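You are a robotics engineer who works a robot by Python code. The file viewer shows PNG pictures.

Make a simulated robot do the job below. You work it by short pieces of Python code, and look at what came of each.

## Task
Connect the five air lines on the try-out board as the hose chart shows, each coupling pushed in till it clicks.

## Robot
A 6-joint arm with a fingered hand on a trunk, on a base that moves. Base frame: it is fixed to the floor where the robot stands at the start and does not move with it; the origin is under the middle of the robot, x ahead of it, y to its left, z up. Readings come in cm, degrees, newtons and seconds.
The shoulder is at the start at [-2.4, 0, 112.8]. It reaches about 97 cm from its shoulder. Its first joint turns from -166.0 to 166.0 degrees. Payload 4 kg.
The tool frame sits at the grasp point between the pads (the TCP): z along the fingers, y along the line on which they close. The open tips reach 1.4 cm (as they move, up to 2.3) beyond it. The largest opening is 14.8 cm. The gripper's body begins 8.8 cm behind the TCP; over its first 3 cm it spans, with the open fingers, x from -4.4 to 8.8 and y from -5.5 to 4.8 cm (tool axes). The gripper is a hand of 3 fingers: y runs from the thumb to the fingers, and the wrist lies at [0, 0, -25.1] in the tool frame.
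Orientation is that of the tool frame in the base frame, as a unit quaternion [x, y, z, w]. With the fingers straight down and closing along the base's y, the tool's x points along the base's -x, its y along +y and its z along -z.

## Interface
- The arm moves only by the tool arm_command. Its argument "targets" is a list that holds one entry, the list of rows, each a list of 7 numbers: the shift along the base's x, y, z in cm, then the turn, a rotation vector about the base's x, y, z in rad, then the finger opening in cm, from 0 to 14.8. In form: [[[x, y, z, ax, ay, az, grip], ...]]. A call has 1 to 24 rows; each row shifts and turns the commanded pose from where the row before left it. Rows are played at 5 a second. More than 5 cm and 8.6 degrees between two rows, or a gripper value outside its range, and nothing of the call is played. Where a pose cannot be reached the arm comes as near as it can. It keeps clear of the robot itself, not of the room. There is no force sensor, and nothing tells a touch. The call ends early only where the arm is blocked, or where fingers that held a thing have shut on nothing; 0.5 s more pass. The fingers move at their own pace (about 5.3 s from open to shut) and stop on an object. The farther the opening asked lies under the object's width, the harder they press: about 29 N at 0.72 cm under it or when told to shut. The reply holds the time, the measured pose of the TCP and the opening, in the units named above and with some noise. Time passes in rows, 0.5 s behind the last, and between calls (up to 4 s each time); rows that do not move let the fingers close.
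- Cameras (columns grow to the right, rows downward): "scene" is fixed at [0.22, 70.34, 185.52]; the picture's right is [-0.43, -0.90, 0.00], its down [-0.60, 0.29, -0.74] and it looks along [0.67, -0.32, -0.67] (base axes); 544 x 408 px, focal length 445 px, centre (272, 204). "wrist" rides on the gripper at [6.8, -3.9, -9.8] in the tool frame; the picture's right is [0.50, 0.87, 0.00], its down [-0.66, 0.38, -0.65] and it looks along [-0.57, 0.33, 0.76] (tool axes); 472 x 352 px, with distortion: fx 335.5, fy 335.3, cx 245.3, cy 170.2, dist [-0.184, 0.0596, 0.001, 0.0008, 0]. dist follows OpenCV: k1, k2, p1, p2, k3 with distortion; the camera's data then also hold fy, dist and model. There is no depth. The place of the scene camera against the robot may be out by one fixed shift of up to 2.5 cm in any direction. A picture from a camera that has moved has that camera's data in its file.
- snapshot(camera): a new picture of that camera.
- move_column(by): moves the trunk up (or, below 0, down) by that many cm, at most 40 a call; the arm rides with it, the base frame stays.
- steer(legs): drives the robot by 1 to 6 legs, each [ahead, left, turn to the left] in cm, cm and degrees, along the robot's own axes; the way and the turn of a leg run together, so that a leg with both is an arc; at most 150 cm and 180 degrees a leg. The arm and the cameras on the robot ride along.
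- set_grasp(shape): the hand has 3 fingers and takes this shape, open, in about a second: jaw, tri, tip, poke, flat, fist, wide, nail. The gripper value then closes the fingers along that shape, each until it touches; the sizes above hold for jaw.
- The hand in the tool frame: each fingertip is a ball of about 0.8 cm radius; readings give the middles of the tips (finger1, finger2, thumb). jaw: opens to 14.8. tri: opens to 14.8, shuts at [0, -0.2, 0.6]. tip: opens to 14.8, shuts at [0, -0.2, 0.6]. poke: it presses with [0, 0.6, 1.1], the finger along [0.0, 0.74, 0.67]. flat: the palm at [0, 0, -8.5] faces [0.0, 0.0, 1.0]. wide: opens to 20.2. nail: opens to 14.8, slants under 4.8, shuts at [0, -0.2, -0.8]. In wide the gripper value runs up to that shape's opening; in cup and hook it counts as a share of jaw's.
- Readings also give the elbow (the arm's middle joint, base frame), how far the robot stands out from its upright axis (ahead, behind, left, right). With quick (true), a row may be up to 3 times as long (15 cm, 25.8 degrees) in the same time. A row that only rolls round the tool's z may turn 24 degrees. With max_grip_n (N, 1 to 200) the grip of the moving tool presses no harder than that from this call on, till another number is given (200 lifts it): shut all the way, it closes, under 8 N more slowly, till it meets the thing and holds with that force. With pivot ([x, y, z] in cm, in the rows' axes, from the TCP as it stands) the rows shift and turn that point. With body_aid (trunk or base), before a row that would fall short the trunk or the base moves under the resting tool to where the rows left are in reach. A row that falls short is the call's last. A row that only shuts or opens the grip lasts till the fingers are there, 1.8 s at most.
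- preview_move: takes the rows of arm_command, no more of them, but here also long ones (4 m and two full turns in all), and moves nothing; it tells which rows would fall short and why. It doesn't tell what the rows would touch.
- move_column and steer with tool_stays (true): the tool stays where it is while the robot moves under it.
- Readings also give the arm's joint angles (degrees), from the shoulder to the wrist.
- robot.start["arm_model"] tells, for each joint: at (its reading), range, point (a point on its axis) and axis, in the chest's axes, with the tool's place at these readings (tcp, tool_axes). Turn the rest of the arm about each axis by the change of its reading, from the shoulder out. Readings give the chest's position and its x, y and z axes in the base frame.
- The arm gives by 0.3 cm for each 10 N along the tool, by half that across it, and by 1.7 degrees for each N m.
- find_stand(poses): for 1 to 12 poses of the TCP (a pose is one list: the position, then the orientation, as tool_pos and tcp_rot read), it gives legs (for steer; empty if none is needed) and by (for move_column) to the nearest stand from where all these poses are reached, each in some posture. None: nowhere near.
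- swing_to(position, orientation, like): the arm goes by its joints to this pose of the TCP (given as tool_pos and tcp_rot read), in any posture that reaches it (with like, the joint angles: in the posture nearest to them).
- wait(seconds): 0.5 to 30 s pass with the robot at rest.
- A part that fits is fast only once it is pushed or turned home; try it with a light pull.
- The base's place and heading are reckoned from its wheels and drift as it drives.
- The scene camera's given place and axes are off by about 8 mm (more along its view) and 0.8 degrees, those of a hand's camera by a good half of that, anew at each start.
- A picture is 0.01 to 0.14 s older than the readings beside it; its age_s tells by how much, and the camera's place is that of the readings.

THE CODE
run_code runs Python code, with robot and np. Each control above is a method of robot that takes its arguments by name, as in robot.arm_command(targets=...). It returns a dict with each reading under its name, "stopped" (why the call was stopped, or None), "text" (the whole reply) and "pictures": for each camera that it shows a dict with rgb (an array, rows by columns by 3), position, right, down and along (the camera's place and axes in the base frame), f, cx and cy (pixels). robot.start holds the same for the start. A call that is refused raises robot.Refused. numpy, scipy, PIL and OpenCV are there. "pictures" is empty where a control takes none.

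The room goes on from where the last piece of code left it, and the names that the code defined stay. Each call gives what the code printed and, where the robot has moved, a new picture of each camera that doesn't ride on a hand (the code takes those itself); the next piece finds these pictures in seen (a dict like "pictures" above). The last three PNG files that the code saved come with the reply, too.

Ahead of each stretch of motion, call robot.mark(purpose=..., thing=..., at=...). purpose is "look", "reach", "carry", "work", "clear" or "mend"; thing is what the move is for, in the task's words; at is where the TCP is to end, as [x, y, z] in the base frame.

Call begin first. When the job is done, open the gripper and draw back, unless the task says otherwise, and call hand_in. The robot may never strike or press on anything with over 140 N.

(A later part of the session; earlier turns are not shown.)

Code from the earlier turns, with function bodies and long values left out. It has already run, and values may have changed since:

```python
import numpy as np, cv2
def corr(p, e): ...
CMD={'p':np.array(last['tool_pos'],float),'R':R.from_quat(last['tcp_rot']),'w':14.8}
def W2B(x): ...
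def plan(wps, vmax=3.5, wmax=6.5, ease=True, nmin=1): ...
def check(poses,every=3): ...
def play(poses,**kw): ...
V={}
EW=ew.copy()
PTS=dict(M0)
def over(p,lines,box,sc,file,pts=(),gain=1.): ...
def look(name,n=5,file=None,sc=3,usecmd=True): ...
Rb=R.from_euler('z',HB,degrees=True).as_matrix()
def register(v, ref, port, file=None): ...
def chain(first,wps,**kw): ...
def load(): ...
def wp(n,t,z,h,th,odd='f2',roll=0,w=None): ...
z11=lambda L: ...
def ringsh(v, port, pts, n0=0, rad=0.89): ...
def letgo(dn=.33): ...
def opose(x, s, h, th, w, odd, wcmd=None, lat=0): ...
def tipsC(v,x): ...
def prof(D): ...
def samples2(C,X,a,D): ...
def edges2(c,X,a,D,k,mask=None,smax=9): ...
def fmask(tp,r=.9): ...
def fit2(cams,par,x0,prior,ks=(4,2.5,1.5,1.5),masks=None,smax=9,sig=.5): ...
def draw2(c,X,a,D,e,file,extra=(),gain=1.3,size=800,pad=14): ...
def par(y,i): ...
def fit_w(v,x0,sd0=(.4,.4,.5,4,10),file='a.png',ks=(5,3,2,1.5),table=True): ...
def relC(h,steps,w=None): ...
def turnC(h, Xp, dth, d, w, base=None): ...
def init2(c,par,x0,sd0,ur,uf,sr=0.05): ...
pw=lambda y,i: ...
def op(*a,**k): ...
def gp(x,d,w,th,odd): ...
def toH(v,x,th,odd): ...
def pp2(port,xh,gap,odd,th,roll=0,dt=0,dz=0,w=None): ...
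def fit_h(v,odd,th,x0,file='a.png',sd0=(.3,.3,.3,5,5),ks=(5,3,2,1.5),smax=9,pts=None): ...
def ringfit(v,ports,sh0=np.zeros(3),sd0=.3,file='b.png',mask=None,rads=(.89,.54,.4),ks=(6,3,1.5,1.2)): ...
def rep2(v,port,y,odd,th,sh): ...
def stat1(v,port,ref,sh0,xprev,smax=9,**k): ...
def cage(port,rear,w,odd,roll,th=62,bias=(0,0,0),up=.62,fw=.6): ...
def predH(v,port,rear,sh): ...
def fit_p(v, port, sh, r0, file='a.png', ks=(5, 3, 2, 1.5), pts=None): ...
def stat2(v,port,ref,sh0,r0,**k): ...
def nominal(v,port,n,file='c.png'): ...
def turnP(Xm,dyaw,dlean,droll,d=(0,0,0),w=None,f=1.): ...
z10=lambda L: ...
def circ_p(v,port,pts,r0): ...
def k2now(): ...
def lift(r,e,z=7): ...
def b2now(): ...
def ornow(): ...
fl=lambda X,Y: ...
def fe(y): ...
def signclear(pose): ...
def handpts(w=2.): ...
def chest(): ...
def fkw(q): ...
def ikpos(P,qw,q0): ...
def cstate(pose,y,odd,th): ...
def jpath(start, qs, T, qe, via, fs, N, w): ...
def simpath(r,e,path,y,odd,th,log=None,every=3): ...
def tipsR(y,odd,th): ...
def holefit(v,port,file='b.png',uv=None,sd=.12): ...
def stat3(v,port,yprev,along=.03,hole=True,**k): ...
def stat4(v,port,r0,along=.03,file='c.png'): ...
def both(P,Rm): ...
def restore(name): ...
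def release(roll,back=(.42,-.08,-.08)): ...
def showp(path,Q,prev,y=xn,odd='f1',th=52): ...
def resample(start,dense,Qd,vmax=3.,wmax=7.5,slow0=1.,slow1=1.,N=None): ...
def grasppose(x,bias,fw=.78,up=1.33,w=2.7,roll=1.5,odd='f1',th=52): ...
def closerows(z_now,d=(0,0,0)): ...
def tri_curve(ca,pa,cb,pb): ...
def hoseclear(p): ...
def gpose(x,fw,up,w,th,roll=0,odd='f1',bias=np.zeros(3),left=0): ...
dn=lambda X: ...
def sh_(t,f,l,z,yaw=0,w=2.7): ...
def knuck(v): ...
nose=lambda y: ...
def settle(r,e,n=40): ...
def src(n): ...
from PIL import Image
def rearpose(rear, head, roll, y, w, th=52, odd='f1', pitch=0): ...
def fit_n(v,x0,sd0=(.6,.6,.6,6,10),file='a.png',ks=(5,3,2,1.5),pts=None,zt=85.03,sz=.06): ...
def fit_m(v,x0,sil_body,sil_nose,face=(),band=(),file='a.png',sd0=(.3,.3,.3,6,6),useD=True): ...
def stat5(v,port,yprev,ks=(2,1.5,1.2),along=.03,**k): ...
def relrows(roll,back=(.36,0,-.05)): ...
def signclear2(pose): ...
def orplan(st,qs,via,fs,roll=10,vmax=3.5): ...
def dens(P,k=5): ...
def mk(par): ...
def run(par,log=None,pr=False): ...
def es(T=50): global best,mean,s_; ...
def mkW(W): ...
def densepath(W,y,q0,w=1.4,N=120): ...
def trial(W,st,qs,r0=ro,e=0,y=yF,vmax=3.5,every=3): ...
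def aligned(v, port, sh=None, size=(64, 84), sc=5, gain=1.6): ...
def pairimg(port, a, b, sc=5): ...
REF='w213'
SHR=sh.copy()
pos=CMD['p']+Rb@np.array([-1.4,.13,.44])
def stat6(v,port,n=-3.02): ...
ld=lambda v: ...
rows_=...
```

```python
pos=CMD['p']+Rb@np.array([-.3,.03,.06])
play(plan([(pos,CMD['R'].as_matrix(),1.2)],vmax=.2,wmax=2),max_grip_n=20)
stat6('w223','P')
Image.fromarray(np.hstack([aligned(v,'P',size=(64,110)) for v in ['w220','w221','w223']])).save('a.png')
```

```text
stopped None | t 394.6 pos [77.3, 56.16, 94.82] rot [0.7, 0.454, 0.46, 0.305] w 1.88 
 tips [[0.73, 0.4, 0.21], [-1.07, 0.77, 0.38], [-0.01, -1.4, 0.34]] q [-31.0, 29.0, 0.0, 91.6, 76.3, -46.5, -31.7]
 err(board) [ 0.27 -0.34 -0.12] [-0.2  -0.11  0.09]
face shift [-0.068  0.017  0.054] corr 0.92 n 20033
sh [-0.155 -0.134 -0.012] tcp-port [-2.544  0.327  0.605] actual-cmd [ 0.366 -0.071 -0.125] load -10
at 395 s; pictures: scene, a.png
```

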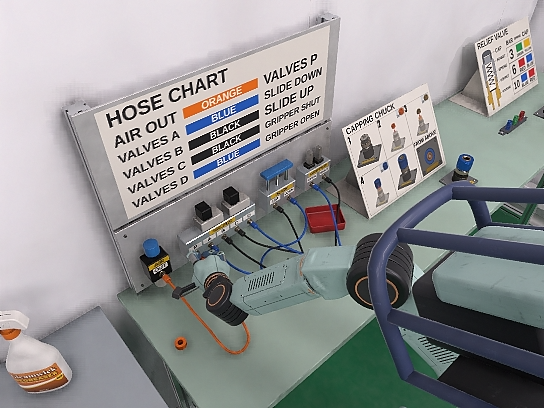

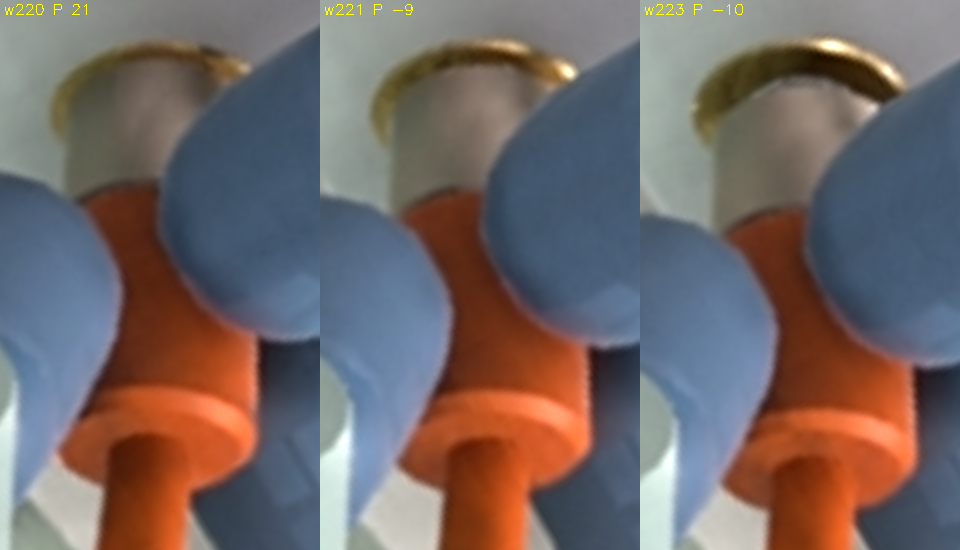

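```python
sets=[('B',['w20','w21','w22']),('A',['w71','w72','w73']),('C',['w115','w117','w118']),('D',['w162','w163','w164']),('OPEN',['w176','w177','w178']),('SHUT',['w130','w131','w132'])]
ims=[np.hstack([aligned(v,p,size=(56,84),sc=4) for v in vs]) for p,vs in sets]
Image.fromarray(np.vstack([np.hstack(ims[0:2]),np.hstack(ims[2:4]),np.hstack(ims[4:6])])).save('a.png')
```

```text
at 395 s; pictures: a.png
```

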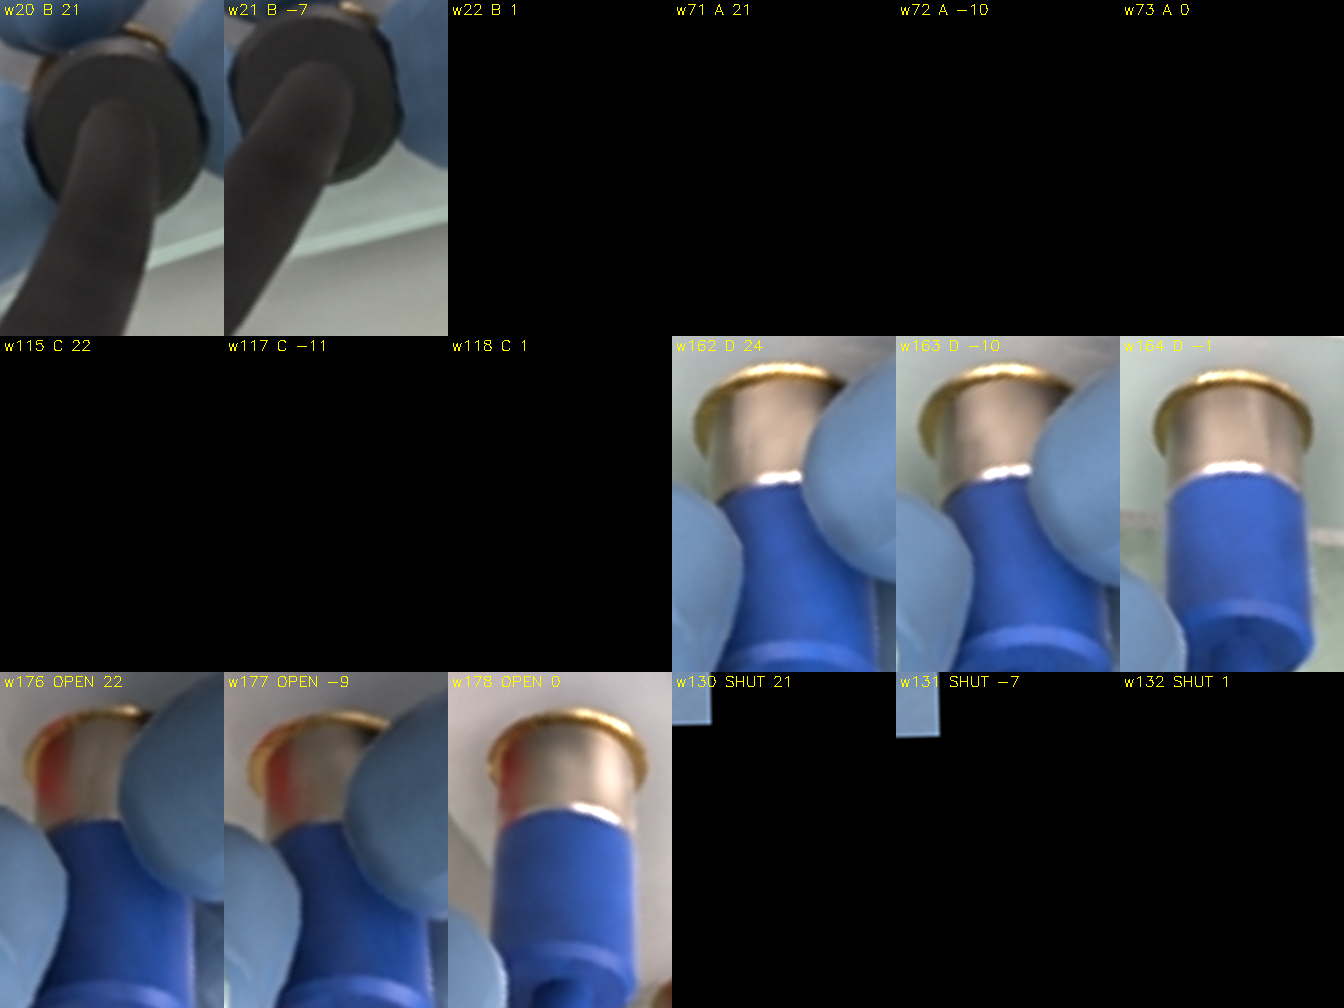

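```python
PN=['OUT','P','A','B','C','D','UP','DOWN','OPEN','SHUT']
near=lambda v:min(PN,key=lambda p:np.linalg.norm(V[v]['P']-PTS[p]))
for v in ['w20','w21','w37','w39','w40','w71','w72','w94','w97','w98','w115','w116','w117','w130','w131','w162','w163','w176','w177','w191','w192','w193','w195','w202','w207','w208','w220','w221','w223']:
    print(v,near(v),ld(v),(W2B(V[v]['P']-PTS[near(v)])).round(2),V[v]['read'].get('opening',None),list(V[v].keys()) if v=='w20' else '')
sets=[['w97','w98','w99'],['w71','w72','w73'],['w115','w117','w118'],['w130','w131','w132']]
ims=[np.hstack([aligned(v,near(vs[0]),size=(56,84),sc=4) for v in vs]) for vs in sets]
Image.fromarray(np.vstack([np.hstack(ims[0:2]),np.hstack(ims[2:4])])).save('a.png')
print(V['w223']['read'].keys())
```

```text
w20 B 21 [-1.67  0.01  0.63] None ['position', 'right', 'down', 'along', 'f', 'cx', 'cy', 'fy', 'dist', 'model', 'age_s', 'rgb', 'read', 'cmd', 'raw', 'P', 'Q']
w21 B -7 [-2.39  0.02  0.97] None 
w37 UP 27 [-3.85 -0.04  0.76] None 
w39 UP 15 [-3.51  0.05  0.96] None 
w40 UP -1 [-4.13  0.15  0.95] None 
w71 DOWN 21 [-2.3  -0.33  0.66] None 
w72 DOWN -10 [-2.58 -0.36  0.79] None 
w94 A 34 [-2.09  0.19  0.71] None 
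w97 A 19 [-1.7   0.35  0.47] None 
w98 A -7 [-1.99  0.24  0.46] None 
w115 SHUT 22 [-2.21  0.4   0.24] None 
w116 SHUT -7 [-2.44  0.44  0.32] None 
w117 SHUT -11 [-2.33  0.44  0.3 ] None 
w130 C 21 [-2.21 -0.24  0.53] None 
w131 C -7 [-2.47 -0.28  0.56] None 
w162 D 24 [-2.29 -0.47  0.3 ] None 
w163 D -10 [-2.45 -0.43  0.43] None 
w176 OPEN 22 [-2.09  0.31  0.47] None 
w177 OPEN -9 [-2.34  0.23  0.55] None 
w191 OUT 22 [-2.15 -0.27  0.54] None 
w192 OUT -8 [-2.34 -0.38  0.62] None 
w193 OUT -10 [-2.55 -0.31  0.55] None 
w195 OUT -12 [-2.49 -0.33  0.63] None 
w202 OUT -11 [-2.63 -0.36  0.5 ] None 
w207 OUT 25 [-2.09 -0.41  0.58] None 
w208 OUT -7 [-2.33 -0.42  0.53] None 
w220 P 21 [-2.27  0.37  0.53] None 
w221 P -9 [-2.6   0.29  0.57] None 
w223 P -10 [-2.7   0.19  0.59] None 
dict_keys(['stopped', 'clock', 'tool_pos', 'tcp_rot', 'width', 'shape', 'fingertips', 'joint angles', 'elbow', "joints allow a turn about the tool's z of", 'trunk travel left (down, up)', 'robot x, y, heading', 'stands out', 'chest position', 'chest axes'])
at 395 s; pictures: a.png
```

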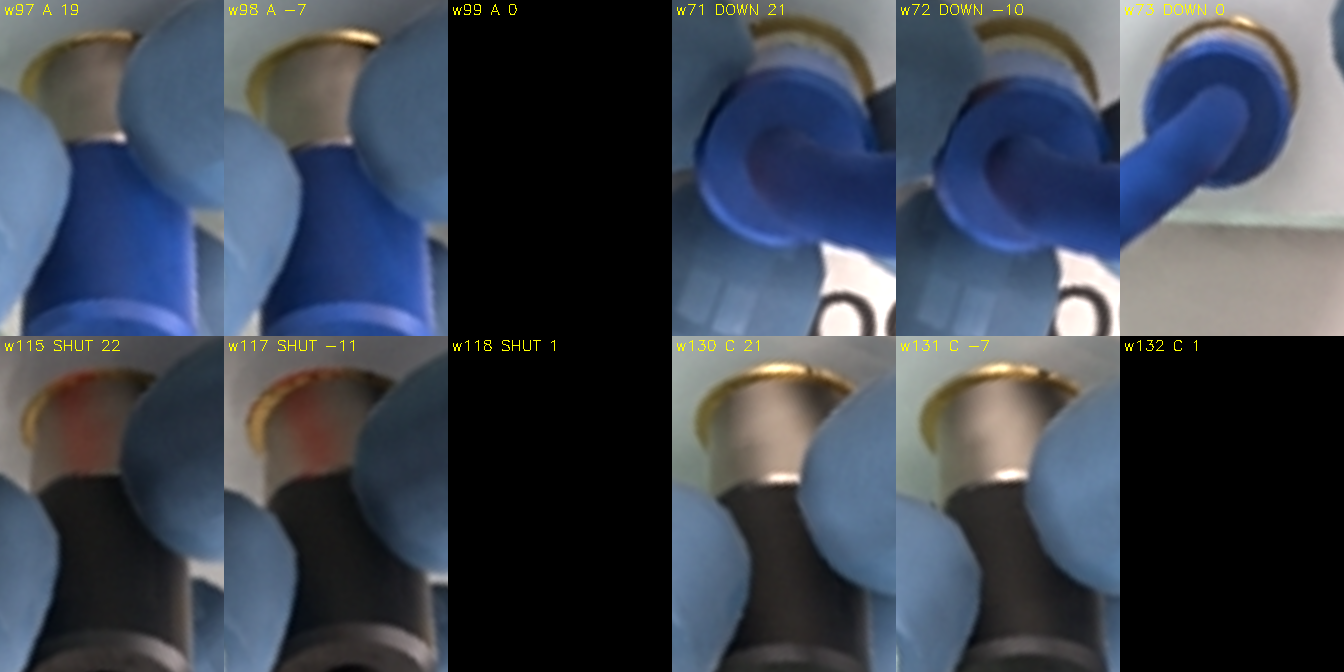

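```python
print(V['w220']['cmd'])
def dev(v):
    c=V[v]['cmd'];cp=c['p'] if isinstance(c,dict) else c[0]
    return W2B(V[v]['P']-cp)
for base,vs in [('w69',['w70','w71','w72']),('w113',['w114','w115','w116','w117']),('w128',['w129','w130','w131']),('w160',['w161','w162','w163']),('w174',['w175','w176','w177']),('w189',['w190','w191','w192','w193','w194','w195']),('w198',['w199','w200','w201','w202']),('w204',['w205','w206','w207','w208']),('w218',['w219','w220','w221','w223'])]:
    print(near(base),base,ld(base),dev(base).round(2))
    for v in vs:
        d=dev(v)-dev(base);z=W2B(V[v]['Q'].apply([0,0,1]));al=d@z;F=al/.03*z+(d-al*z)/.015
        rd=V[v]['read'];r0=V[base]['read']
        print('   ',v,ld(v),d.round(2),'F',F.round(0),'dchest',(np.array(rd['chest position'])-r0['chest position']).round(2),((np.array(rd['chest axes'])-r0['chest axes'])*1e4).round(0).ravel(),rd['width'])
```

```text
{'p': array([78.633, 56.719, 94.435]), 'R': Rotation.from_matrix(array([[ 0.168,  0.356,  0.919],
                            [ 0.914, -0.405, -0.01 ],
                            [ 0.369,  0.842, -0.394]])), 'w': 1.2}
DOWN w69 4 [-0.21 -0.12  0.06]
    w70 12 [-0.41 -0.01 -0.  ] F [-17.   1.  -6.] dchest [-0.11 -0.08 -0.25] [ 1.  1.  8.  0.  0.  1. -8. -3.  1.] 1.58
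    w71 21 [-0.6  -0.02  0.18] F [-22.   3.   3.] dchest [-0.22 -0.09 -0.18] [  3.   1.  17.   0.   0.   1. -16.  -6.   3.] 1.6
    w72 -10 [ 0.53 -0.05 -0.04] F [21. -6.  4.] dchest [ 0.03  0.15 -0.13] [ -4.   2. -14.  -2.   0.   2.  14.   3.  -3.] 1.47
SHUT w113 -1 [-0.   -0.01 -0.06]
    w114 15 [-0.6   0.16  0.21] F [-21.   2.   9.] dchest [-0.29  0.01  0.05] [  4.   0.  16.   1.   0.  -4. -17.  -2.   3.] 1.87
    w115 22 [-0.84  0.22  0.49] F [-28.   2.  25.] dchest [-0.4   0.05 -0.06] [  6.   0.  23.   1.   0.  -6. -24.  -1.   4.] 1.88
    w116 -7 [ 0.08 -0.02  0.07] F [ 3. -1.  5.] dchest [ 0.04 -0.02  0.02] [-1.  2. -6. -1.  0.  2.  5.  0. -1.] 1.85
    w117 -11 [ 0.41 -0.07  0.02] F [16.  1.  4.] dchest [ 0.06 -0.01  0.02] [ -2.   1. -10.  -1.   0.   2.   9.   0.  -2.] 1.77
C w128 1 [-0.1  -0.02  0.07]
    w129 15 [-0.45 -0.03  0.14] F [-16.  -1.   2.] dchest [-0.15 -0.11  0.04] [  3.   2.  14.   0.   0.   1. -14.  -5.   3.] 2.06
    w130 21 [-0.6  -0.    0.33] F [-20.   1.  12.] dchest [-0.2  -0.12  0.03] [  4.   2.  20.   0.   0.   1. -20.  -6.   4.] 2.09
    w131 -7 [ 0.41 -0.09 -0.03] F [16. -7.  4.] dchest [0.15 0.02 0.02] [-2.  0. -8.  1.  0.  0.  8.  2. -2.] 2.0
D w160 1 [-0.2  -0.05  0.02]
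    w161 16 [-0.55 -0.1   0.29] F [-18.  -2.  11.] dchest [-0.26  0.01  0.21] [  3.   1.  15.   0.   0.   1. -14.  -5.   3.] 1.87
    w162 24 [-0.84 -0.02  0.44] F [-28.   5.  17.] dchest [-0.25 -0.08  0.12] [  5.   1.  23.   0.   0.   2. -21.  -8.   5.] 1.91
    w163 -10 [0.45 0.02 0.  ] F [18. -1.  5.] dchest [ 0.11 -0.03  0.14] [ -2.  -1. -11.   0.   0.   0.  12.   3.  -2.] 1.79
OPEN w174 0 [-0.04  0.05 -0.05]
    w175 15 [-0.47  0.11  0.31] F [-15.   3.  13.] dchest [-0.23  0.18  0.14] [  3.  -1.  15.   1.   0.  -4. -16.   0.   3.] 1.84
    w176 22 [-0.83  0.16  0.39] F [-28.   3.  14.] dchest [-0.21  0.04  0.05] [  5.  -1.  22.   2.   0.  -4. -23.  -2.   4.] 1.83
    w177 -9 [ 0.3  -0.07  0.01] F [12. -2.  4.] dchest [-0.03  0.12  0.16] [-2.  0. -9.  0.  0.  0.  8.  3. -2.] 1.67
OUT w189 -1 [-0.17  0.04 -0.06]
    w190 15 [-0.51  0.03  0.3 ] F [-17.   5.  12.] dchest [-0.1  -0.17  0.  ] [  2.   3.  16.  -1.   0.   3. -15.  -6.   3.] 1.76
    w191 22 [-0.78 -0.02  0.48] F [-25.   3.  19.] dchest [-0.29 -0.18  0.  ] [  3.   4.  23.  -2.   0.   4. -21.  -9.   4.] 1.73
    w192 -8 [ 0.43 -0.12  0.09] F [ 19. -10.  11.] dchest [-0.02 -0.04 -0.02] [-2. -1. -7.  1.  0. -1.  7.  3. -2.] 1.56
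    w193 -10 [ 0.42 -0.06 -0.05] F [17. -6.  3.] dchest [-0.01 -0.04 -0.02] [-2. -1. -9.  1.  0.  0.  8.  3. -2.] 1.55
    w194 31 [-1.05 -0.06  0.7 ] F [-33.   2.  28.] dchest [-0.26 -0.18  0.07] [  5.   6.  32.  -3.  -1.   7. -30. -14.   6.] 1.81
    w195 -12 [ 0.47 -0.08 -0.01] F [19. -7.  6.] dchest [0.01 0.09 0.06] [ -2.  -2. -11.   1.   1.  -1.  11.   4.  -3.] 1.65
OUT w198 -1 [-0.18 -0.05  0.05]
    w199 19 [-0.74  0.05  0.28] F [-25.   7.   9.] dchest [-0.13 -0.17 -0.06] [  3.   4.  20.  -1.   0.   5. -17. -10.   4.] 1.76
    w200 32 [-1.18  0.11  0.64] F [-38.  13.  28.] dchest [-0.19 -0.2  -0.15] [  5.   7.  33.  -4.  -1.   5. -30. -14.   6.] 1.8
    w201 33 [-1.18  0.12  0.84] F [-36.  14.  40.] dchest [-0.19 -0.21 -0.15] [  6.   4.  34.  -1.   0.   6. -31. -15.   7.] 1.81
    w202 -11 [ 0.41  0.08 -0.21] F [13.  3. -8.] dchest [ 0.11  0.05 -0.2 ] [ -2.  -1. -10.   1.   0.  -1.   9.   2.  -2.] 1.57
OUT w204 0 [-0.25 -0.03 -0.07]
    w205 16 [-0.5   0.08  0.46] F [-14.   8.  23.] dchest [-0.28 -0.04 -0.06] [  2.   2.  16.  -1.   0.   3. -15.  -8.   3.] 1.69
    w206 18 [-0.55  0.06  0.54] F [-15.   7.  28.] dchest [-0.29 -0.05 -0.06] [  3.   1.  18.   0.   0.   4. -16.  -9.   4.] 1.76
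    w207 25 [-0.86 -0.02  0.76] F [-24.   3.  38.] dchest [-0.36 -0.07 -0.18] [  4.   4.  25.  -2.   0.   5. -24. -11.   5.] 1.74
    w208 -7 [ 0.33 -0.1   0.05] F [13. -8.  7.] dchest [ 0.01  0.12 -0.12] [-1. -3. -7.  2.  1.  0.  7.  1. -2.] 1.68
P w218 0 [-0.33 -0.04 -0.04]
    w219 14 [-0.46  0.09  0.27] F [-15.   2.  11.] dchest [-0.07  0.08 -0.13] [  2.   1.  14.  -1.   0.  -1. -13.  -3.   3.] 2.09
    w220 21 [-0.73  0.18  0.34] F [-24.   5.  12.] dchest [-0.24 -0.04  0.02] [  4.   2.  21.  -1.   0.  -1. -20.  -5.   4.] 2.13
    w221 -9 [ 0.34 -0.03 -0.06] F [13.  1.  0.] dchest [ 0.11  0.11 -0.05] [-2. -3. -9.  1.  1. -1.  9.  3. -2.] 1.88
    w223 -10 [ 0.54 -0.16 -0.1 ] F [20. -6.  1.] dchest [ 0.12  0.11 -0.05] [ -2.  -2. -10.   0.   0.  -1.  10.   3.  -2.] 1.88
at 395 s; pictures: none, as the robot has not moved
```

```python
rows_=[np.hstack([aligned(v,'OUT',size=(56,100),sc=4) for v in vs]) for vs in (['w195','w196','w197','w198','w199','w200'],['w202','w203','w204','w205','w206','w207'])]
Image.fromarray(np.vstack(rows_)).save('a.png')
for i in range(189,210):
    v='w%d'%i;print(v,ld(v),V[v]['read']['clock'],'cmd',W2B(V[v]['cmd']['p']-PTS['OUT']).round(2),'tcp',(W2B(V[v]['P']-PTS['OUT'])-V[v].get('sh',0)).round(2),V[v]['cmd']['w'],V[v]['read']['width'])
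```

```text
w189 -1 345.4 cmd [-2.72 -0.3   0.46] tcp [-2.77 -0.18  0.52] 1.2 1.74
w190 15 346.6 cmd [-1.92 -0.3   0.26] tcp [-2.5  -0.18  0.62] 1.2 1.76
w191 22 347.7 cmd [-1.2  -0.29  0.12] tcp [-2.02 -0.17  0.64] 1.2 1.73
w192 -8 349.1 cmd [-2.6  -0.29  0.59] tcp [-2.34 -0.38  0.62] 1.2 1.56
w193 -10 349.8 cmd [-2.8  -0.29  0.65] tcp [-2.55 -0.31  0.55] 1.2 1.55
w194 31 351.5 cmd [-0.85 -0.29 -0.02] tcp [-1.96 -0.2   0.69] 1.2 1.81
w195 -12 353.2 cmd [-2.8  -0.29  0.7 ] tcp [-2.38 -0.22  0.73] 1.2 1.65
w196 1 354.3 cmd [-3.25 -0.2   0.56] tcp [-3.34 -0.1   0.64] 1.2 1.64
w197 1 355.3 cmd [-4.85 -0.4   0.56] tcp [-4.98 -0.34  0.68] 1.2 1.68
w198 -1 356.4 cmd [-3.6  -0.36  0.39] tcp [-3.74 -0.27  0.48] 1.2 1.68
w199 19 359.0 cmd [-1.74 -0.39  0.11] tcp [-2.54 -0.29  0.57] 1.2 1.76
w200 32 360.3 cmd [-0.79 -0.39 -0.14] tcp [-2.07 -0.26  0.66] 1.2 1.8
w201 33 360.8 cmd [-0.79 -0.39 -0.34] tcp [-2.06 -0.25  0.65] 1.2 1.81
w202 -11 362.5 cmd [-2.86 -0.39  0.66] tcp [-2.56 -0.33  0.61] 1.2 1.57
w203 0 363.4 cmd [-2.42 -0.31  0.46] tcp [-2.6  -0.25  0.63] 1.2 1.56
w204 0 364.7 cmd [-4.62 -0.31  0.43] tcp [-4.78 -0.21  0.48] 1.2 1.59
w205 16 367.4 cmd [-1.82 -0.35  0.16] tcp [-2.56 -0.27  0.6 ] 1.2 1.69
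w206 18 368.2 cmd [-1.42 -0.35  0.04] tcp [-2.15 -0.27  0.61] 1.2 1.76
w207 25 368.8 cmd [-0.98 -0.35 -0.11] tcp [-2.04 -0.26  0.62] 1.2 1.74
w208 -7 370.2 cmd [-2.4  -0.28  0.55] tcp [-2.21 -0.24  0.63] 1.2 1.68
w209 -1 371.9 cmd [-3.66 -0.65  1.57] tcp [-4.01 -0.79  1.57] 3.1 2.97
at 395 s; pictures: a.png
```

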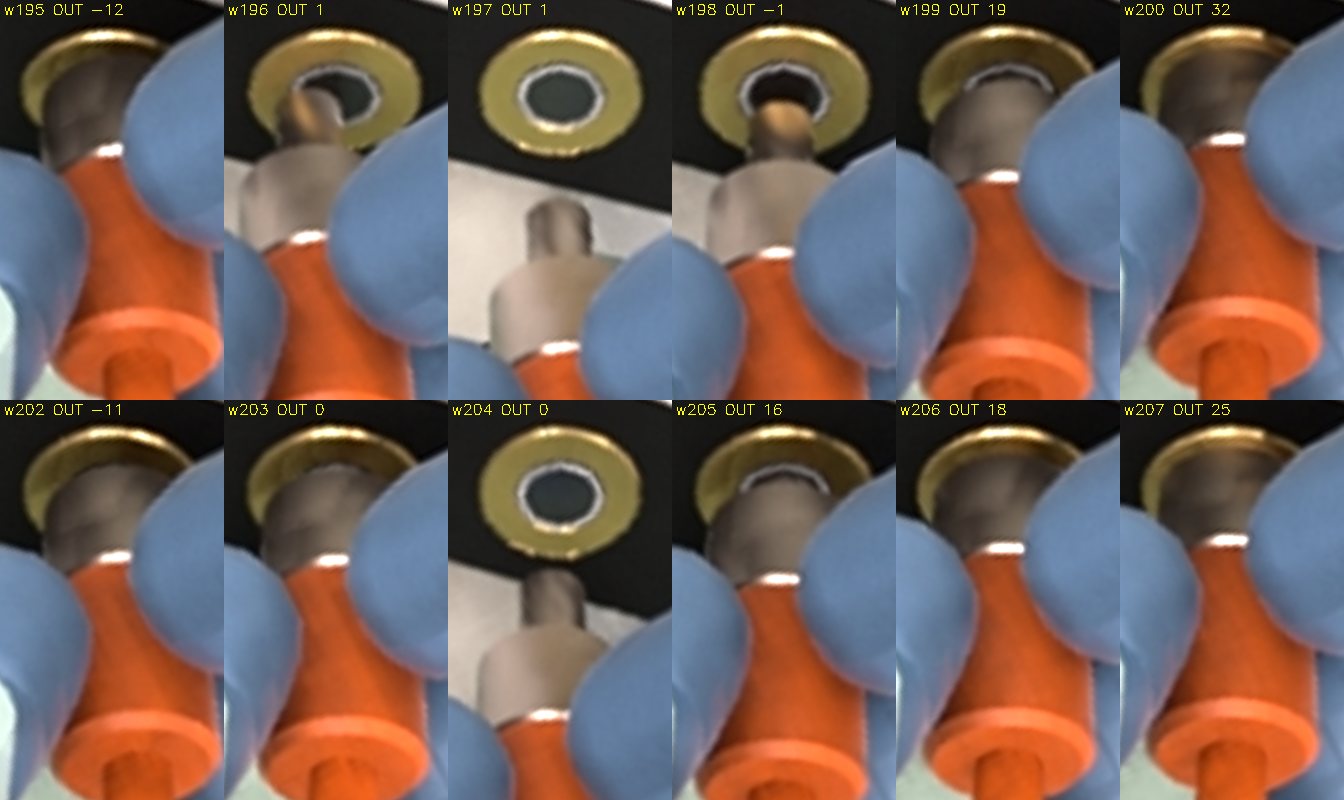

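```python
p0=CMD['p'].copy();Q=CMD['R']
rows=[(p0+Rb@np.array(d),Q,1.2) for d in [(-.25,-.03,-.02),(-.55,-.08,-.06),(-.95,-.11,-.08),(-1.4,-.11,-.09),(-1.7,-.11,-.09)]]
robot.mark(purpose='mend',thing='orange coupling freed by the pull: lift it clear of VALVES P',at=[float(x) for x in rows[-1][0]])
play(rows,max_grip_n=20)
TH=62
yQ,e=stat5('w224','P',np.array([-.75,0,-.7,0,0.]),ks=(5,3,2,1.5))
```

```text
stopped None | t 395.8 pos [75.14, 55.63, 94.82] rot [0.7, 0.454, 0.459, 0.305] w 1.93 
 tips [[0.39, 0.37, 0.02], [-1.34, 0.55, 0.42], [-0.04, -1.55, 0.53]] q [-32.1, 27.0, 0.0, 95.8, 75.3, -47.9, -29.4]
 err(board) [-0.26 -0.16 -0.03] [-0.23 -0.01  0.06]
in hand [-0.825  0.081 -0.842  3.057  5.666] sd [0.066 0.049 0.094 0.429 0.783] rms 0.74 n 28 
 tips [[0.9, -0.33, 1.17], [0.44, -1.4, -0.22], [0.66, 1.16, -0.24]] nose [ 3.389  0.306 -0.424]
face shift [-0.114  0.122  0.101] corr 0.92 n 33420
sh [-0.075 -0.134  0.   ]
nose [-1.414  0.385  0.056] rear [-5.627 -0.035 -0.168] yaw,pitch [5.7 3. ]
tcp-port [-4.802  0.36   0.58 ] actual-cmd [-0.192  0.072 -0.06 ] load 1
read tips in coupling [[1.2, -0.26, 1.18], [0.7, -1.27, -0.21], [0.96, 1.19, -0.22]] D [1.21 1.28 1.21]
at 396 s; pictures: scene, a.png
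```

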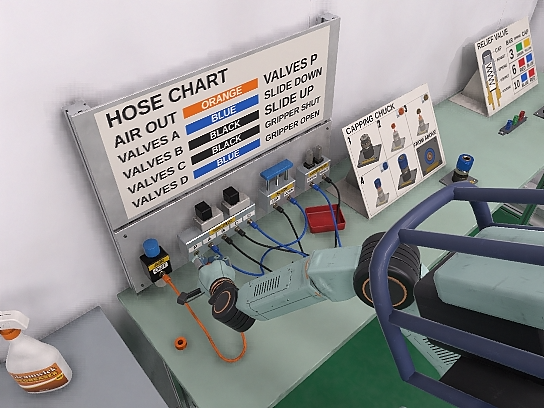

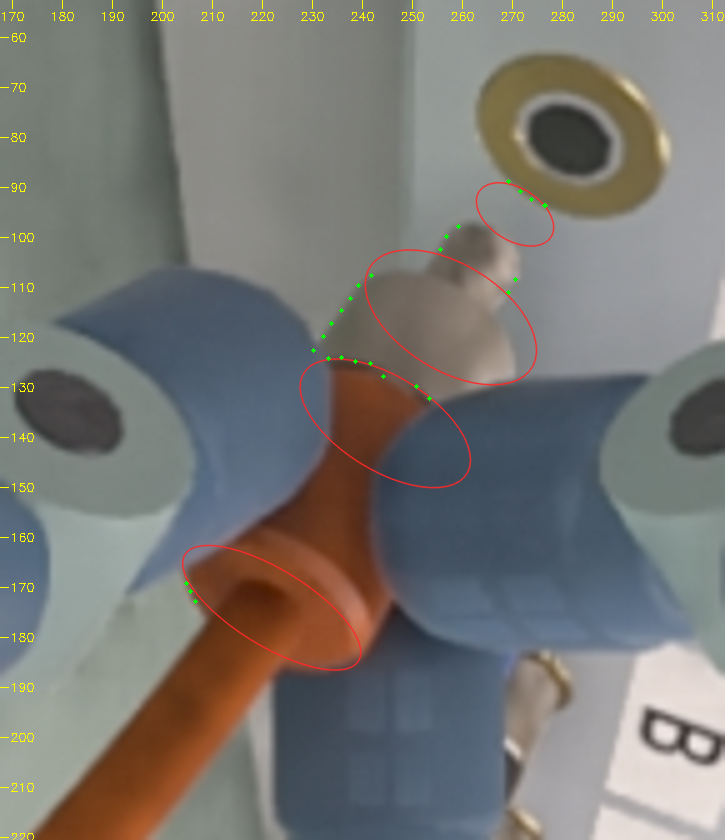

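```python
yQ=fit_h('w224','f1',62,np.array([-.8,0,-.75,0,0.]),ks=(2,1.5,1.2),pts=((221,173),(253,120)),sd0=(.2,.3,.2,8,8))
sh,ry=holefit('w224','P');sh=sh+.03*ry;print(sh,V['w224']['sh'])
e=rep2('w224','P',yQ,'f1',62,V['w224']['sh']);tipsR(yQ,'f1',62)
```

```text
in hand [-0.784  0.145 -0.76  -3.288 -3.576] sd [0.055 0.044 0.075 0.386 0.556] rms 0.55 n 47 
 tips [[0.7, -0.3, 1.22], [0.59, -1.41, -0.22], [0.52, 1.16, -0.22]] nose [ 3.441 -0.098 -1.025]
hole px [281.4  80.5] shift [-0.104 -0.124  0.015] ray [ 0.74  -0.638 -0.214]
[-0.082 -0.143  0.009] [-0.075 -0.134  0.   ]
nose [-1.362 -0.282 -0.226] rear [-5.587  0.064 -0.135] yaw,pitch [-4.7 -1.2]
read tips in coupling [[0.98, -0.21, 1.28], [0.82, -1.25, -0.17], [0.81, 1.23, -0.15]] D [1.29 1.26 1.24]
at 396 s; pictures: scene, a.png, b.png
```

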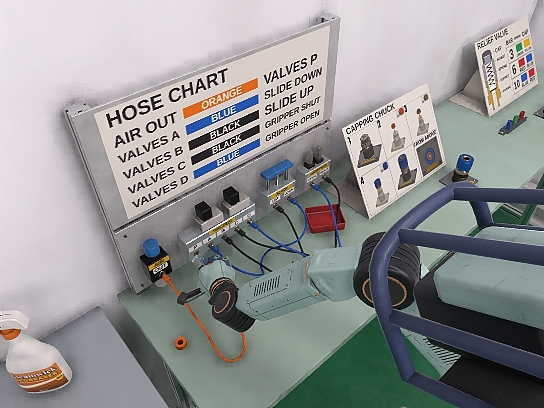

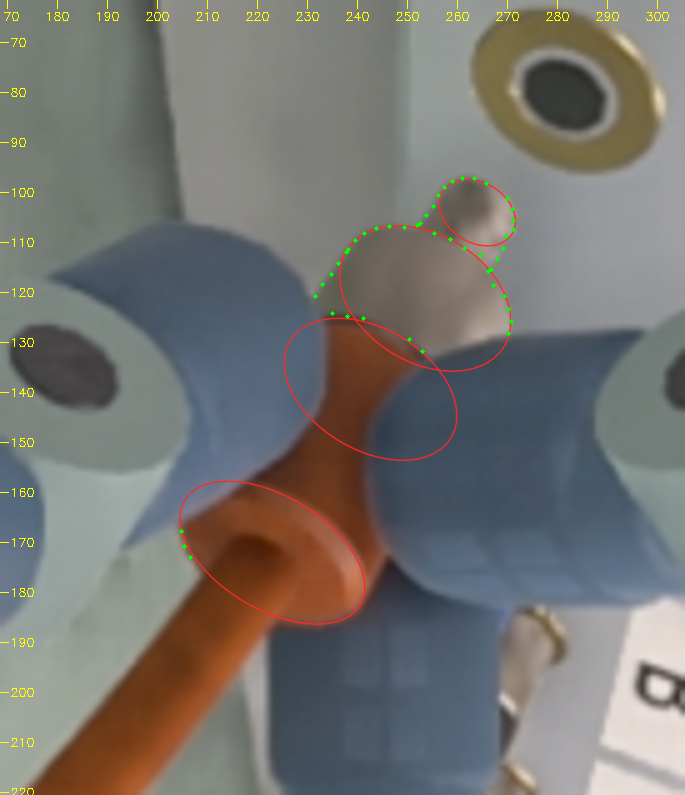

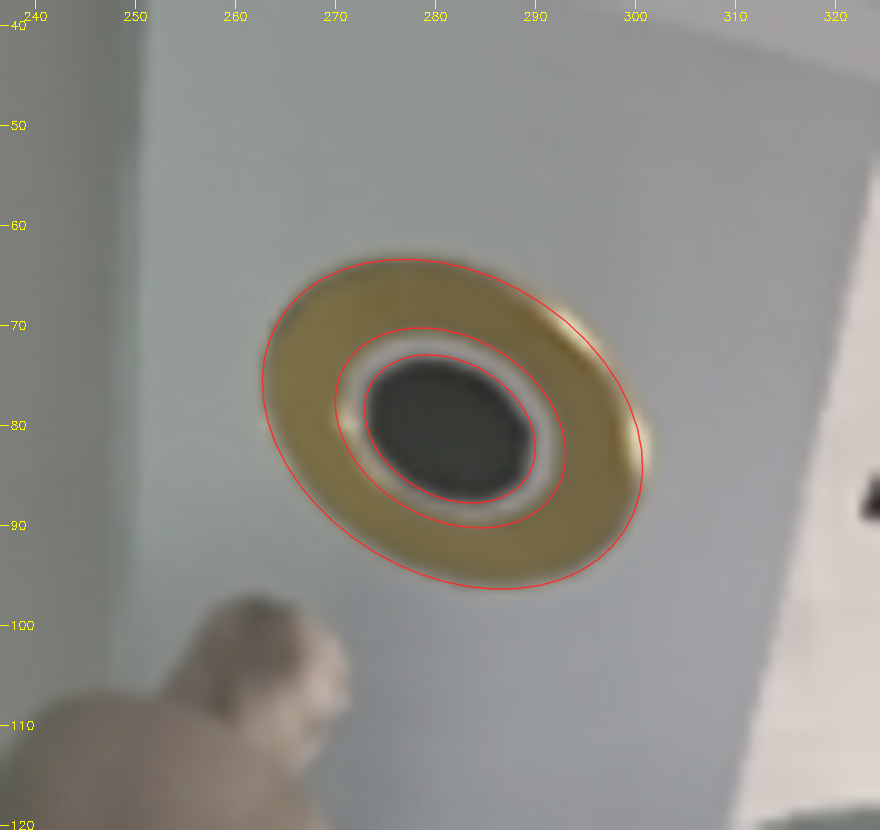

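```python
REF='w224';SHR=(sh+V['w224']['sh'])/2
t_=pp2('P',yQ,.38,'f1',62,-33.5);pos=t_[0]+Rb@np.array([.17,-.05,.05])
H=handpts(2.);HB_=np.array([W2B(x) for x in (pos+Rb@[1.6,0,0]+H@t_[1].T-PTS['A'])]);m=(HB_[:,0]>-9)&(HB_[:,0]<0);print('clear of A axis',np.hypot(HB_[m,1],HB_[m,2]).min(),W2B(pos-CMD['p']))
rows=plan([(pos,t_[1],1.2)],vmax=.45,wmax=2);check(rows,2)
robot.mark(purpose='mend',thing='press the orange coupling home again in VALVES P',at=[float(x) for x in pos])
play(rows,max_grip_n=20)
yQ2,e=stat5('w225','P',yQ,ks=(2,1.5,1.2))
```

```text
clear of A axis 1.6610140438531733 [0.902 0.025 0.139]
1 tcp [88.  33.6 94.9] cam [80.8 43.4 97.9] wr [ 65.5  39.2 104.5] q [-31.  27.  96.  72. -46. -28.] e 0.0 dq 2
3 tcp [88.5 33.6 95. ] cam [80.8 43.2 97.8] wr [ 65.6  38.3 104.3] q [-30.  27.  97.  68. -44. -26.] e 0.0 dq 1
stopped None | t 397.1 pos [76.05, 56.0, 94.93] rot [0.677, 0.479, 0.477, 0.291] w 1.93 
 tips [[0.37, 0.3, -0.03], [-1.34, 0.55, 0.42], [-0.04, -1.55, 0.53]] q [-30.3, 26.3, 0.0, 97.4, 68.3, -44.1, -26.2]
 err(board) [-0.18 -0.08 -0.05] [ 0.03  0.17 -0.09]
in hand [-0.712  0.111 -0.831 -3.098 -3.686] sd [0.063 0.048 0.083 0.359 0.558] rms 0.55 n 49 
 tips [[0.58, -0.22, 1.28], [0.41, -1.37, -0.09], [0.4, 1.28, -0.13]] nose [ 3.514 -0.118 -1.104]
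face shift [ 0.086  0.004 -0.078] corr 0.94 n 28565
sh [-0.049 -0.087 -0.057]
nose [-0.311 -0.104 -0.044] rear [-4.55  -0.106 -0.009] yaw,pitch [ 0.  -0.5]
tcp-port [-3.883  0.317  0.756] actual-cmd [-0.175  0.004 -0.023] load 0
read tips in coupling [[0.83, -0.14, 1.32], [0.74, -1.22, -0.1], [0.74, 1.25, -0.08]] D [1.32 1.22 1.26]
at 397 s; pictures: scene, a.png
```

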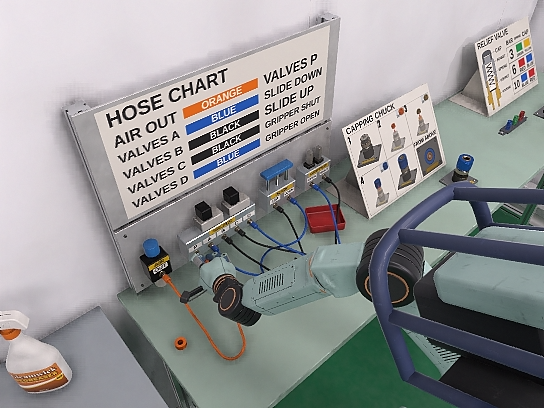

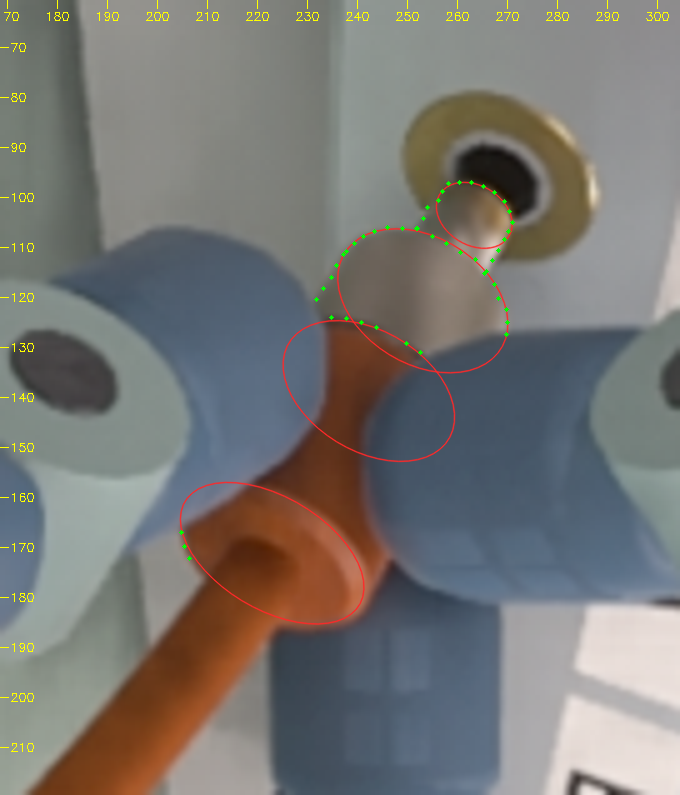

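```python
p0=CMD['p'].copy();Q=CMD['R']
rows=[(p0+Rb@np.array(d),Q,1.2) for d in [(.15,.07,.02),(.45,.07,.02),(.75,.07,.02)]]
play(rows,max_grip_n=20)
yQ3,e=stat5('w226','P',(yQ+yQ2)/2,ks=(2,1.5,1.2),smax=3.3)
```

```text
stopped None | t 398.2 pos [76.6, 56.14, 95.05] rot [0.677, 0.479, 0.477, 0.291] w 1.94 
 tips [[0.53, 0.21, -0.04], [-1.34, 0.55, 0.42], [-0.04, -1.55, 0.53]] q [-30.0, 27.0, 0.0, 95.9, 68.8, -43.6, -27.1]
 err(board) [-0.37 -0.16  0.05] [ 0.03  0.17 -0.09]
in hand [-0.794  0.225 -0.788 -5.142 -3.845] sd [0.084 0.067 0.133 0.727 1.336] rms 0.44 n 27 
 tips [[0.71, -0.18, 1.3], [0.56, -1.42, -0.12], [0.43, 1.14, -0.22]] nose [ 3.419 -0.155 -1.072]
face shift [ 0.02  -0.025  0.017] corr 0.94 n 24445
sh [-0.079 -0.146  0.028]
nose [0.218 0.056 0.068] rear [-4.02   0.184  0.024] yaw,pitch [-1.7  0.6]
tcp-port [-3.262  0.496  0.817] actual-cmd [-0.304  0.113  0.019] load 3
read tips in coupling [[0.94, -0.05, 1.37], [0.88, -1.3, -0.13], [0.79, 1.17, -0.12]] D [1.37 1.3  1.18]
at 398 s; pictures: scene, a.png
```

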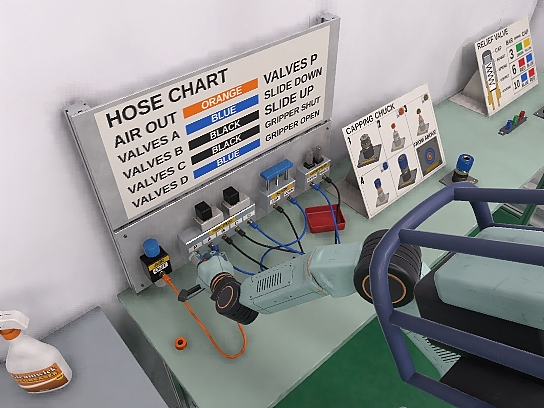

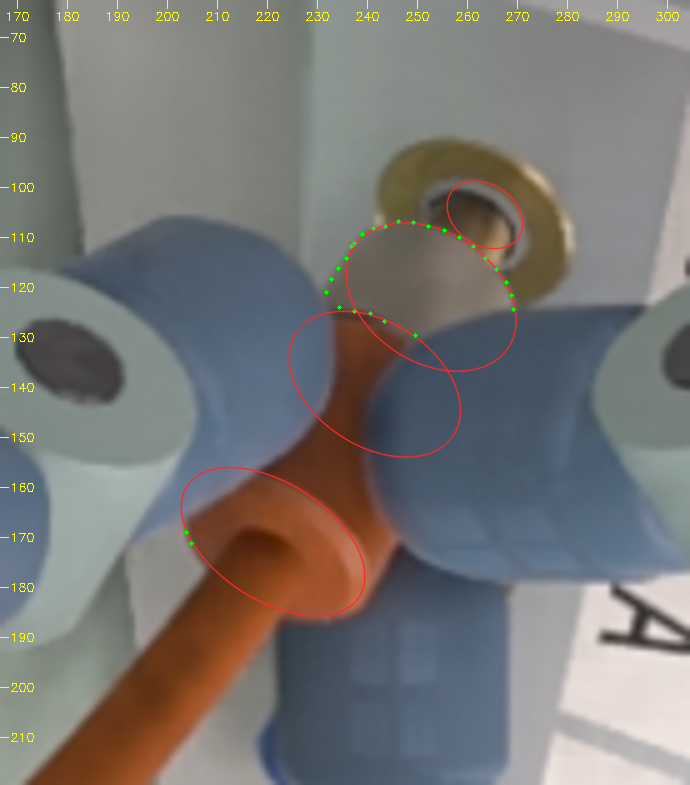

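```python
p0=CMD['p'].copy();Q=CMD['R']
rows=[(p0+Rb@np.array(d),Q,1.2) for d in [(.25,-.04,-.03),(.55,-.07,-.08),(.85,-.11,-.18),(1.15,-.14,-.29),(1.3,-.15,-.32)]]
play(rows,max_grip_n=20)
yQ4,e=stat5('w227','P',(yQ+yQ3)/2,ks=(2,1.5,1.2),smax=3.0)
```

```text
stopped None | t 399.8 pos [77.39, 56.5, 94.9] rot [0.677, 0.479, 0.477, 0.29] w 2.04 
 tips [[0.53, 0.21, -0.04], [-1.31, 0.52, 0.29], [-0.04, -1.55, 0.53]] q [-29.5, 28.1, 0.0, 93.9, 69.1, -42.8, -27.9]
 err(board) [-0.81  0.13  0.22] [ 0.12  0.2  -0.03]
in hand [-0.748  0.12  -0.952 -4.897 -1.768] sd [0.14  0.136 0.166 1.239 1.433] rms 0.57 n 25 
 tips [[0.69, -0.04, 1.36], [0.39, -1.27, -0.03], [0.38, 1.22, -0.06]] nose [ 3.474 -0.241 -1.082]
face shift [ 0.004  0.004 -0.072] corr 0.95 n 21432
sh [-0.091 -0.118 -0.062]
nose [ 1.203 -0.037  0.041] rear [-3.034 -0.012 -0.124] yaw,pitch [-0.3  2.2]
tcp-port [-2.338  0.473  0.748] actual-cmd [-0.681  0.24   0.269] load 13
read tips in coupling [[0.93, 0.05, 1.5], [0.69, -1.17, 0.06], [0.73, 1.27, 0.01]] D [1.5  1.17 1.27]
at 400 s; pictures: scene, a.png
```

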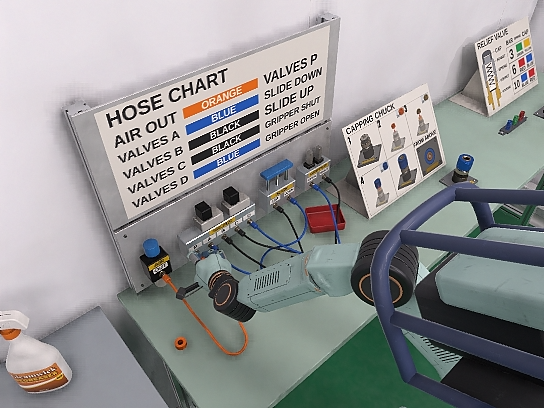

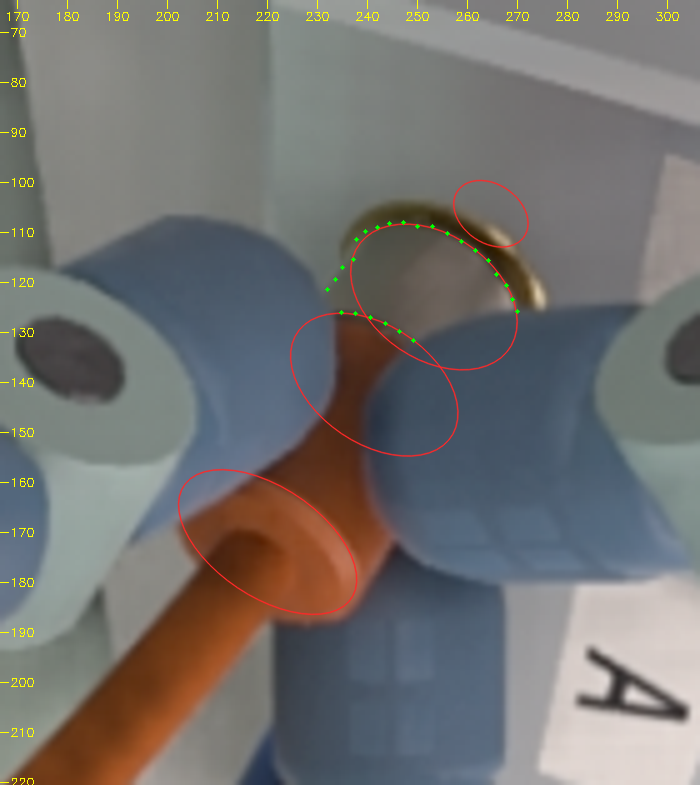

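```python
p0=CMD['p'].copy();Q=CMD['R']
rows=[(p0+Rb@np.array(d),Q,1.2) for d in [(.2,-.02,-.04),(.45,-.06,-.13),(.62,-.09,-.2)]]
play(rows,max_grip_n=20)
stat6('w228','P')
Image.fromarray(np.hstack([aligned(v,'P',size=(64,110)) for v in ['w220','w227','w228']])).save('a.png')
```

```text
stopped None | t 400.9 pos [77.66, 56.69, 94.82] rot [0.677, 0.48, 0.477, 0.29] w 2.21 
 tips [[0.47, 0.35, -0.12], [-1.23, 0.65, 0.37], [0.03, -1.44, 0.37]] q [-29.2, 28.6, 0.0, 93.1, 69.4, -42.4, -28.4]
 err(board) [-1.12  0.33  0.34] [0.07 0.25 0.05]
face shift [ 0.07   0.098 -0.111] corr 0.92 n 19859
sh [-0.014 -0.034 -0.104] tcp-port [-2.09   0.485  0.679] actual-cmd [-1.052  0.342  0.401] load 24
at 401 s; pictures: scene, a.png
```

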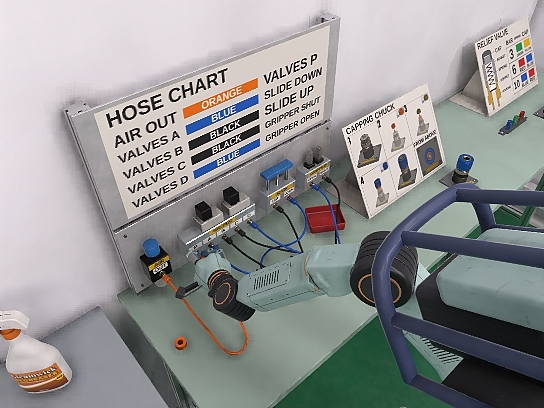

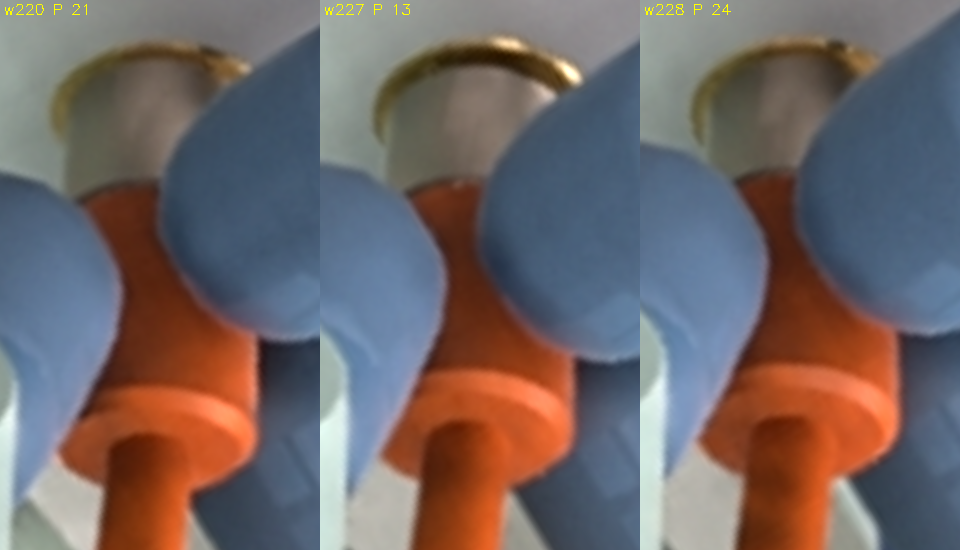

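```python
pos=CMD['p']+Rb@np.array([-1.25,.28,.48])
robot.mark(purpose='work',thing='light pull on the orange coupling in VALVES P',at=[float(x) for x in pos])
play(plan([(pos,CMD['R'].as_matrix(),1.2)],vmax=.45,wmax=2),max_grip_n=20)
stat6('w229','P')
Image.fromarray(np.hstack([aligned(v,'P',size=(64,110)) for v in ['w227','w228','w229']])).save('a.png')
```

```text
stopped None | t 402.4 pos [77.49, 56.46, 94.91] rot [0.677, 0.48, 0.477, 0.29] w 2.15 
 tips [[0.53, 0.26, 0.02], [-1.03, 0.85, 0.32], [0.01, -1.4, 0.4]] q [-29.5, 27.9, 0.0, 94.0, 69.1, -42.8, -27.9]
 err(board) [-0.09 -0.13 -0.05] [0.07 0.25 0.05]
face shift [ 0.036 -0.027 -0.095] corr 0.9 n 18329
sh [-0.068 -0.14  -0.081] tcp-port [-2.235  0.443  0.739] actual-cmd [ 0.053  0.02  -0.02 ] load -6
at 402 s; pictures: scene, a.png
```

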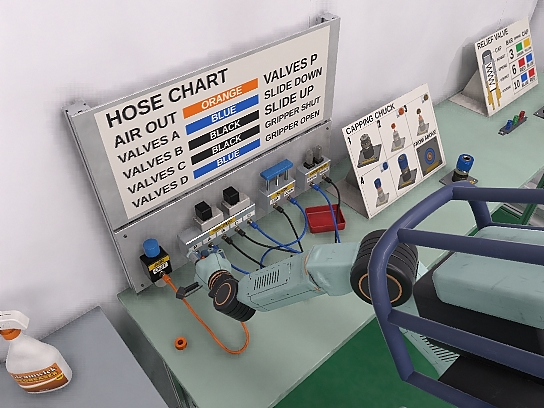

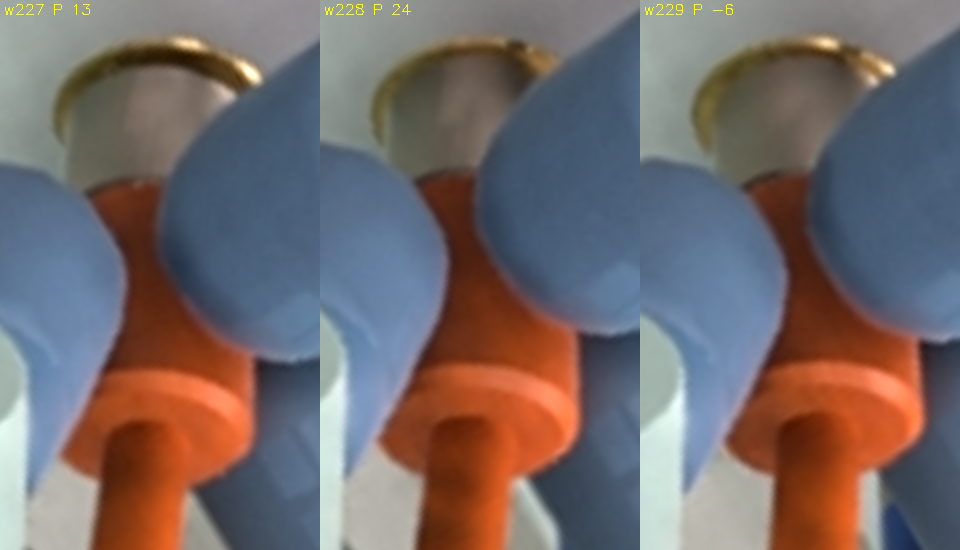

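```python
rows=relrows(-33.5,(.28,0,-.04))
pe=rows[-1][0]+Rb@np.array([-1.6,.8,3.0])
rows=chain(rows,[(pe,CMD['R'].as_matrix(),4.2)],vmax=1.6)
check(rows,2)
robot.mark(purpose='clear',thing='orange coupling in VALVES P',at=[float(x) for x in pe])
play(rows)
look('w230',usecmd=False)
over(V['w230'],[],(0,0,472,352),3,'a.png',gain=1.4)
```

```text
1 tcp [90.2 33.7 94.9] cam [82.5 43.3 97.8] wr [ 67.3  38.4 104.3] q [-29.  28.  93.  69. -43. -28.] e 0.0 dq 0
3 tcp [88.6 34.4 95.9] cam [80.9 43.9 98.8] wr [ 65.7  39.1 105.3] q [-31.  26.  96.  70. -44. -29.] e 0.0 dq 1
5 tcp [87.8 34.8 97.4] cam [ 80.1  44.3 100.3] wr [ 64.9  39.5 106.8] q [-32.  24.  96.  72. -45. -31.] e 0.0 dq 1
7 tcp [87.  35.2 98.9] cam [ 79.3  44.7 101.8] wr [ 64.1  39.9 108.3] q [-33.  23.  97.  74. -45. -33.] e 0.0 dq 1
stopped None | t 405.1 pos [74.11, 57.01, 98.82] rot [0.677, 0.48, 0.476, 0.289] w 4.22 
 tips [[2.46, 1.49, 0.71], [-2.5, 1.52, 0.55], [-0.03, -2.95, 0.6]] q [-33.2, 22.5, 0.0, 97.0, 74.8, -45.1, -33.1]
 err(board) [-0.28 -0.15 -0.1 ] [0.13 0.37 0.07]
at 405 s; pictures: scene, a.png
```

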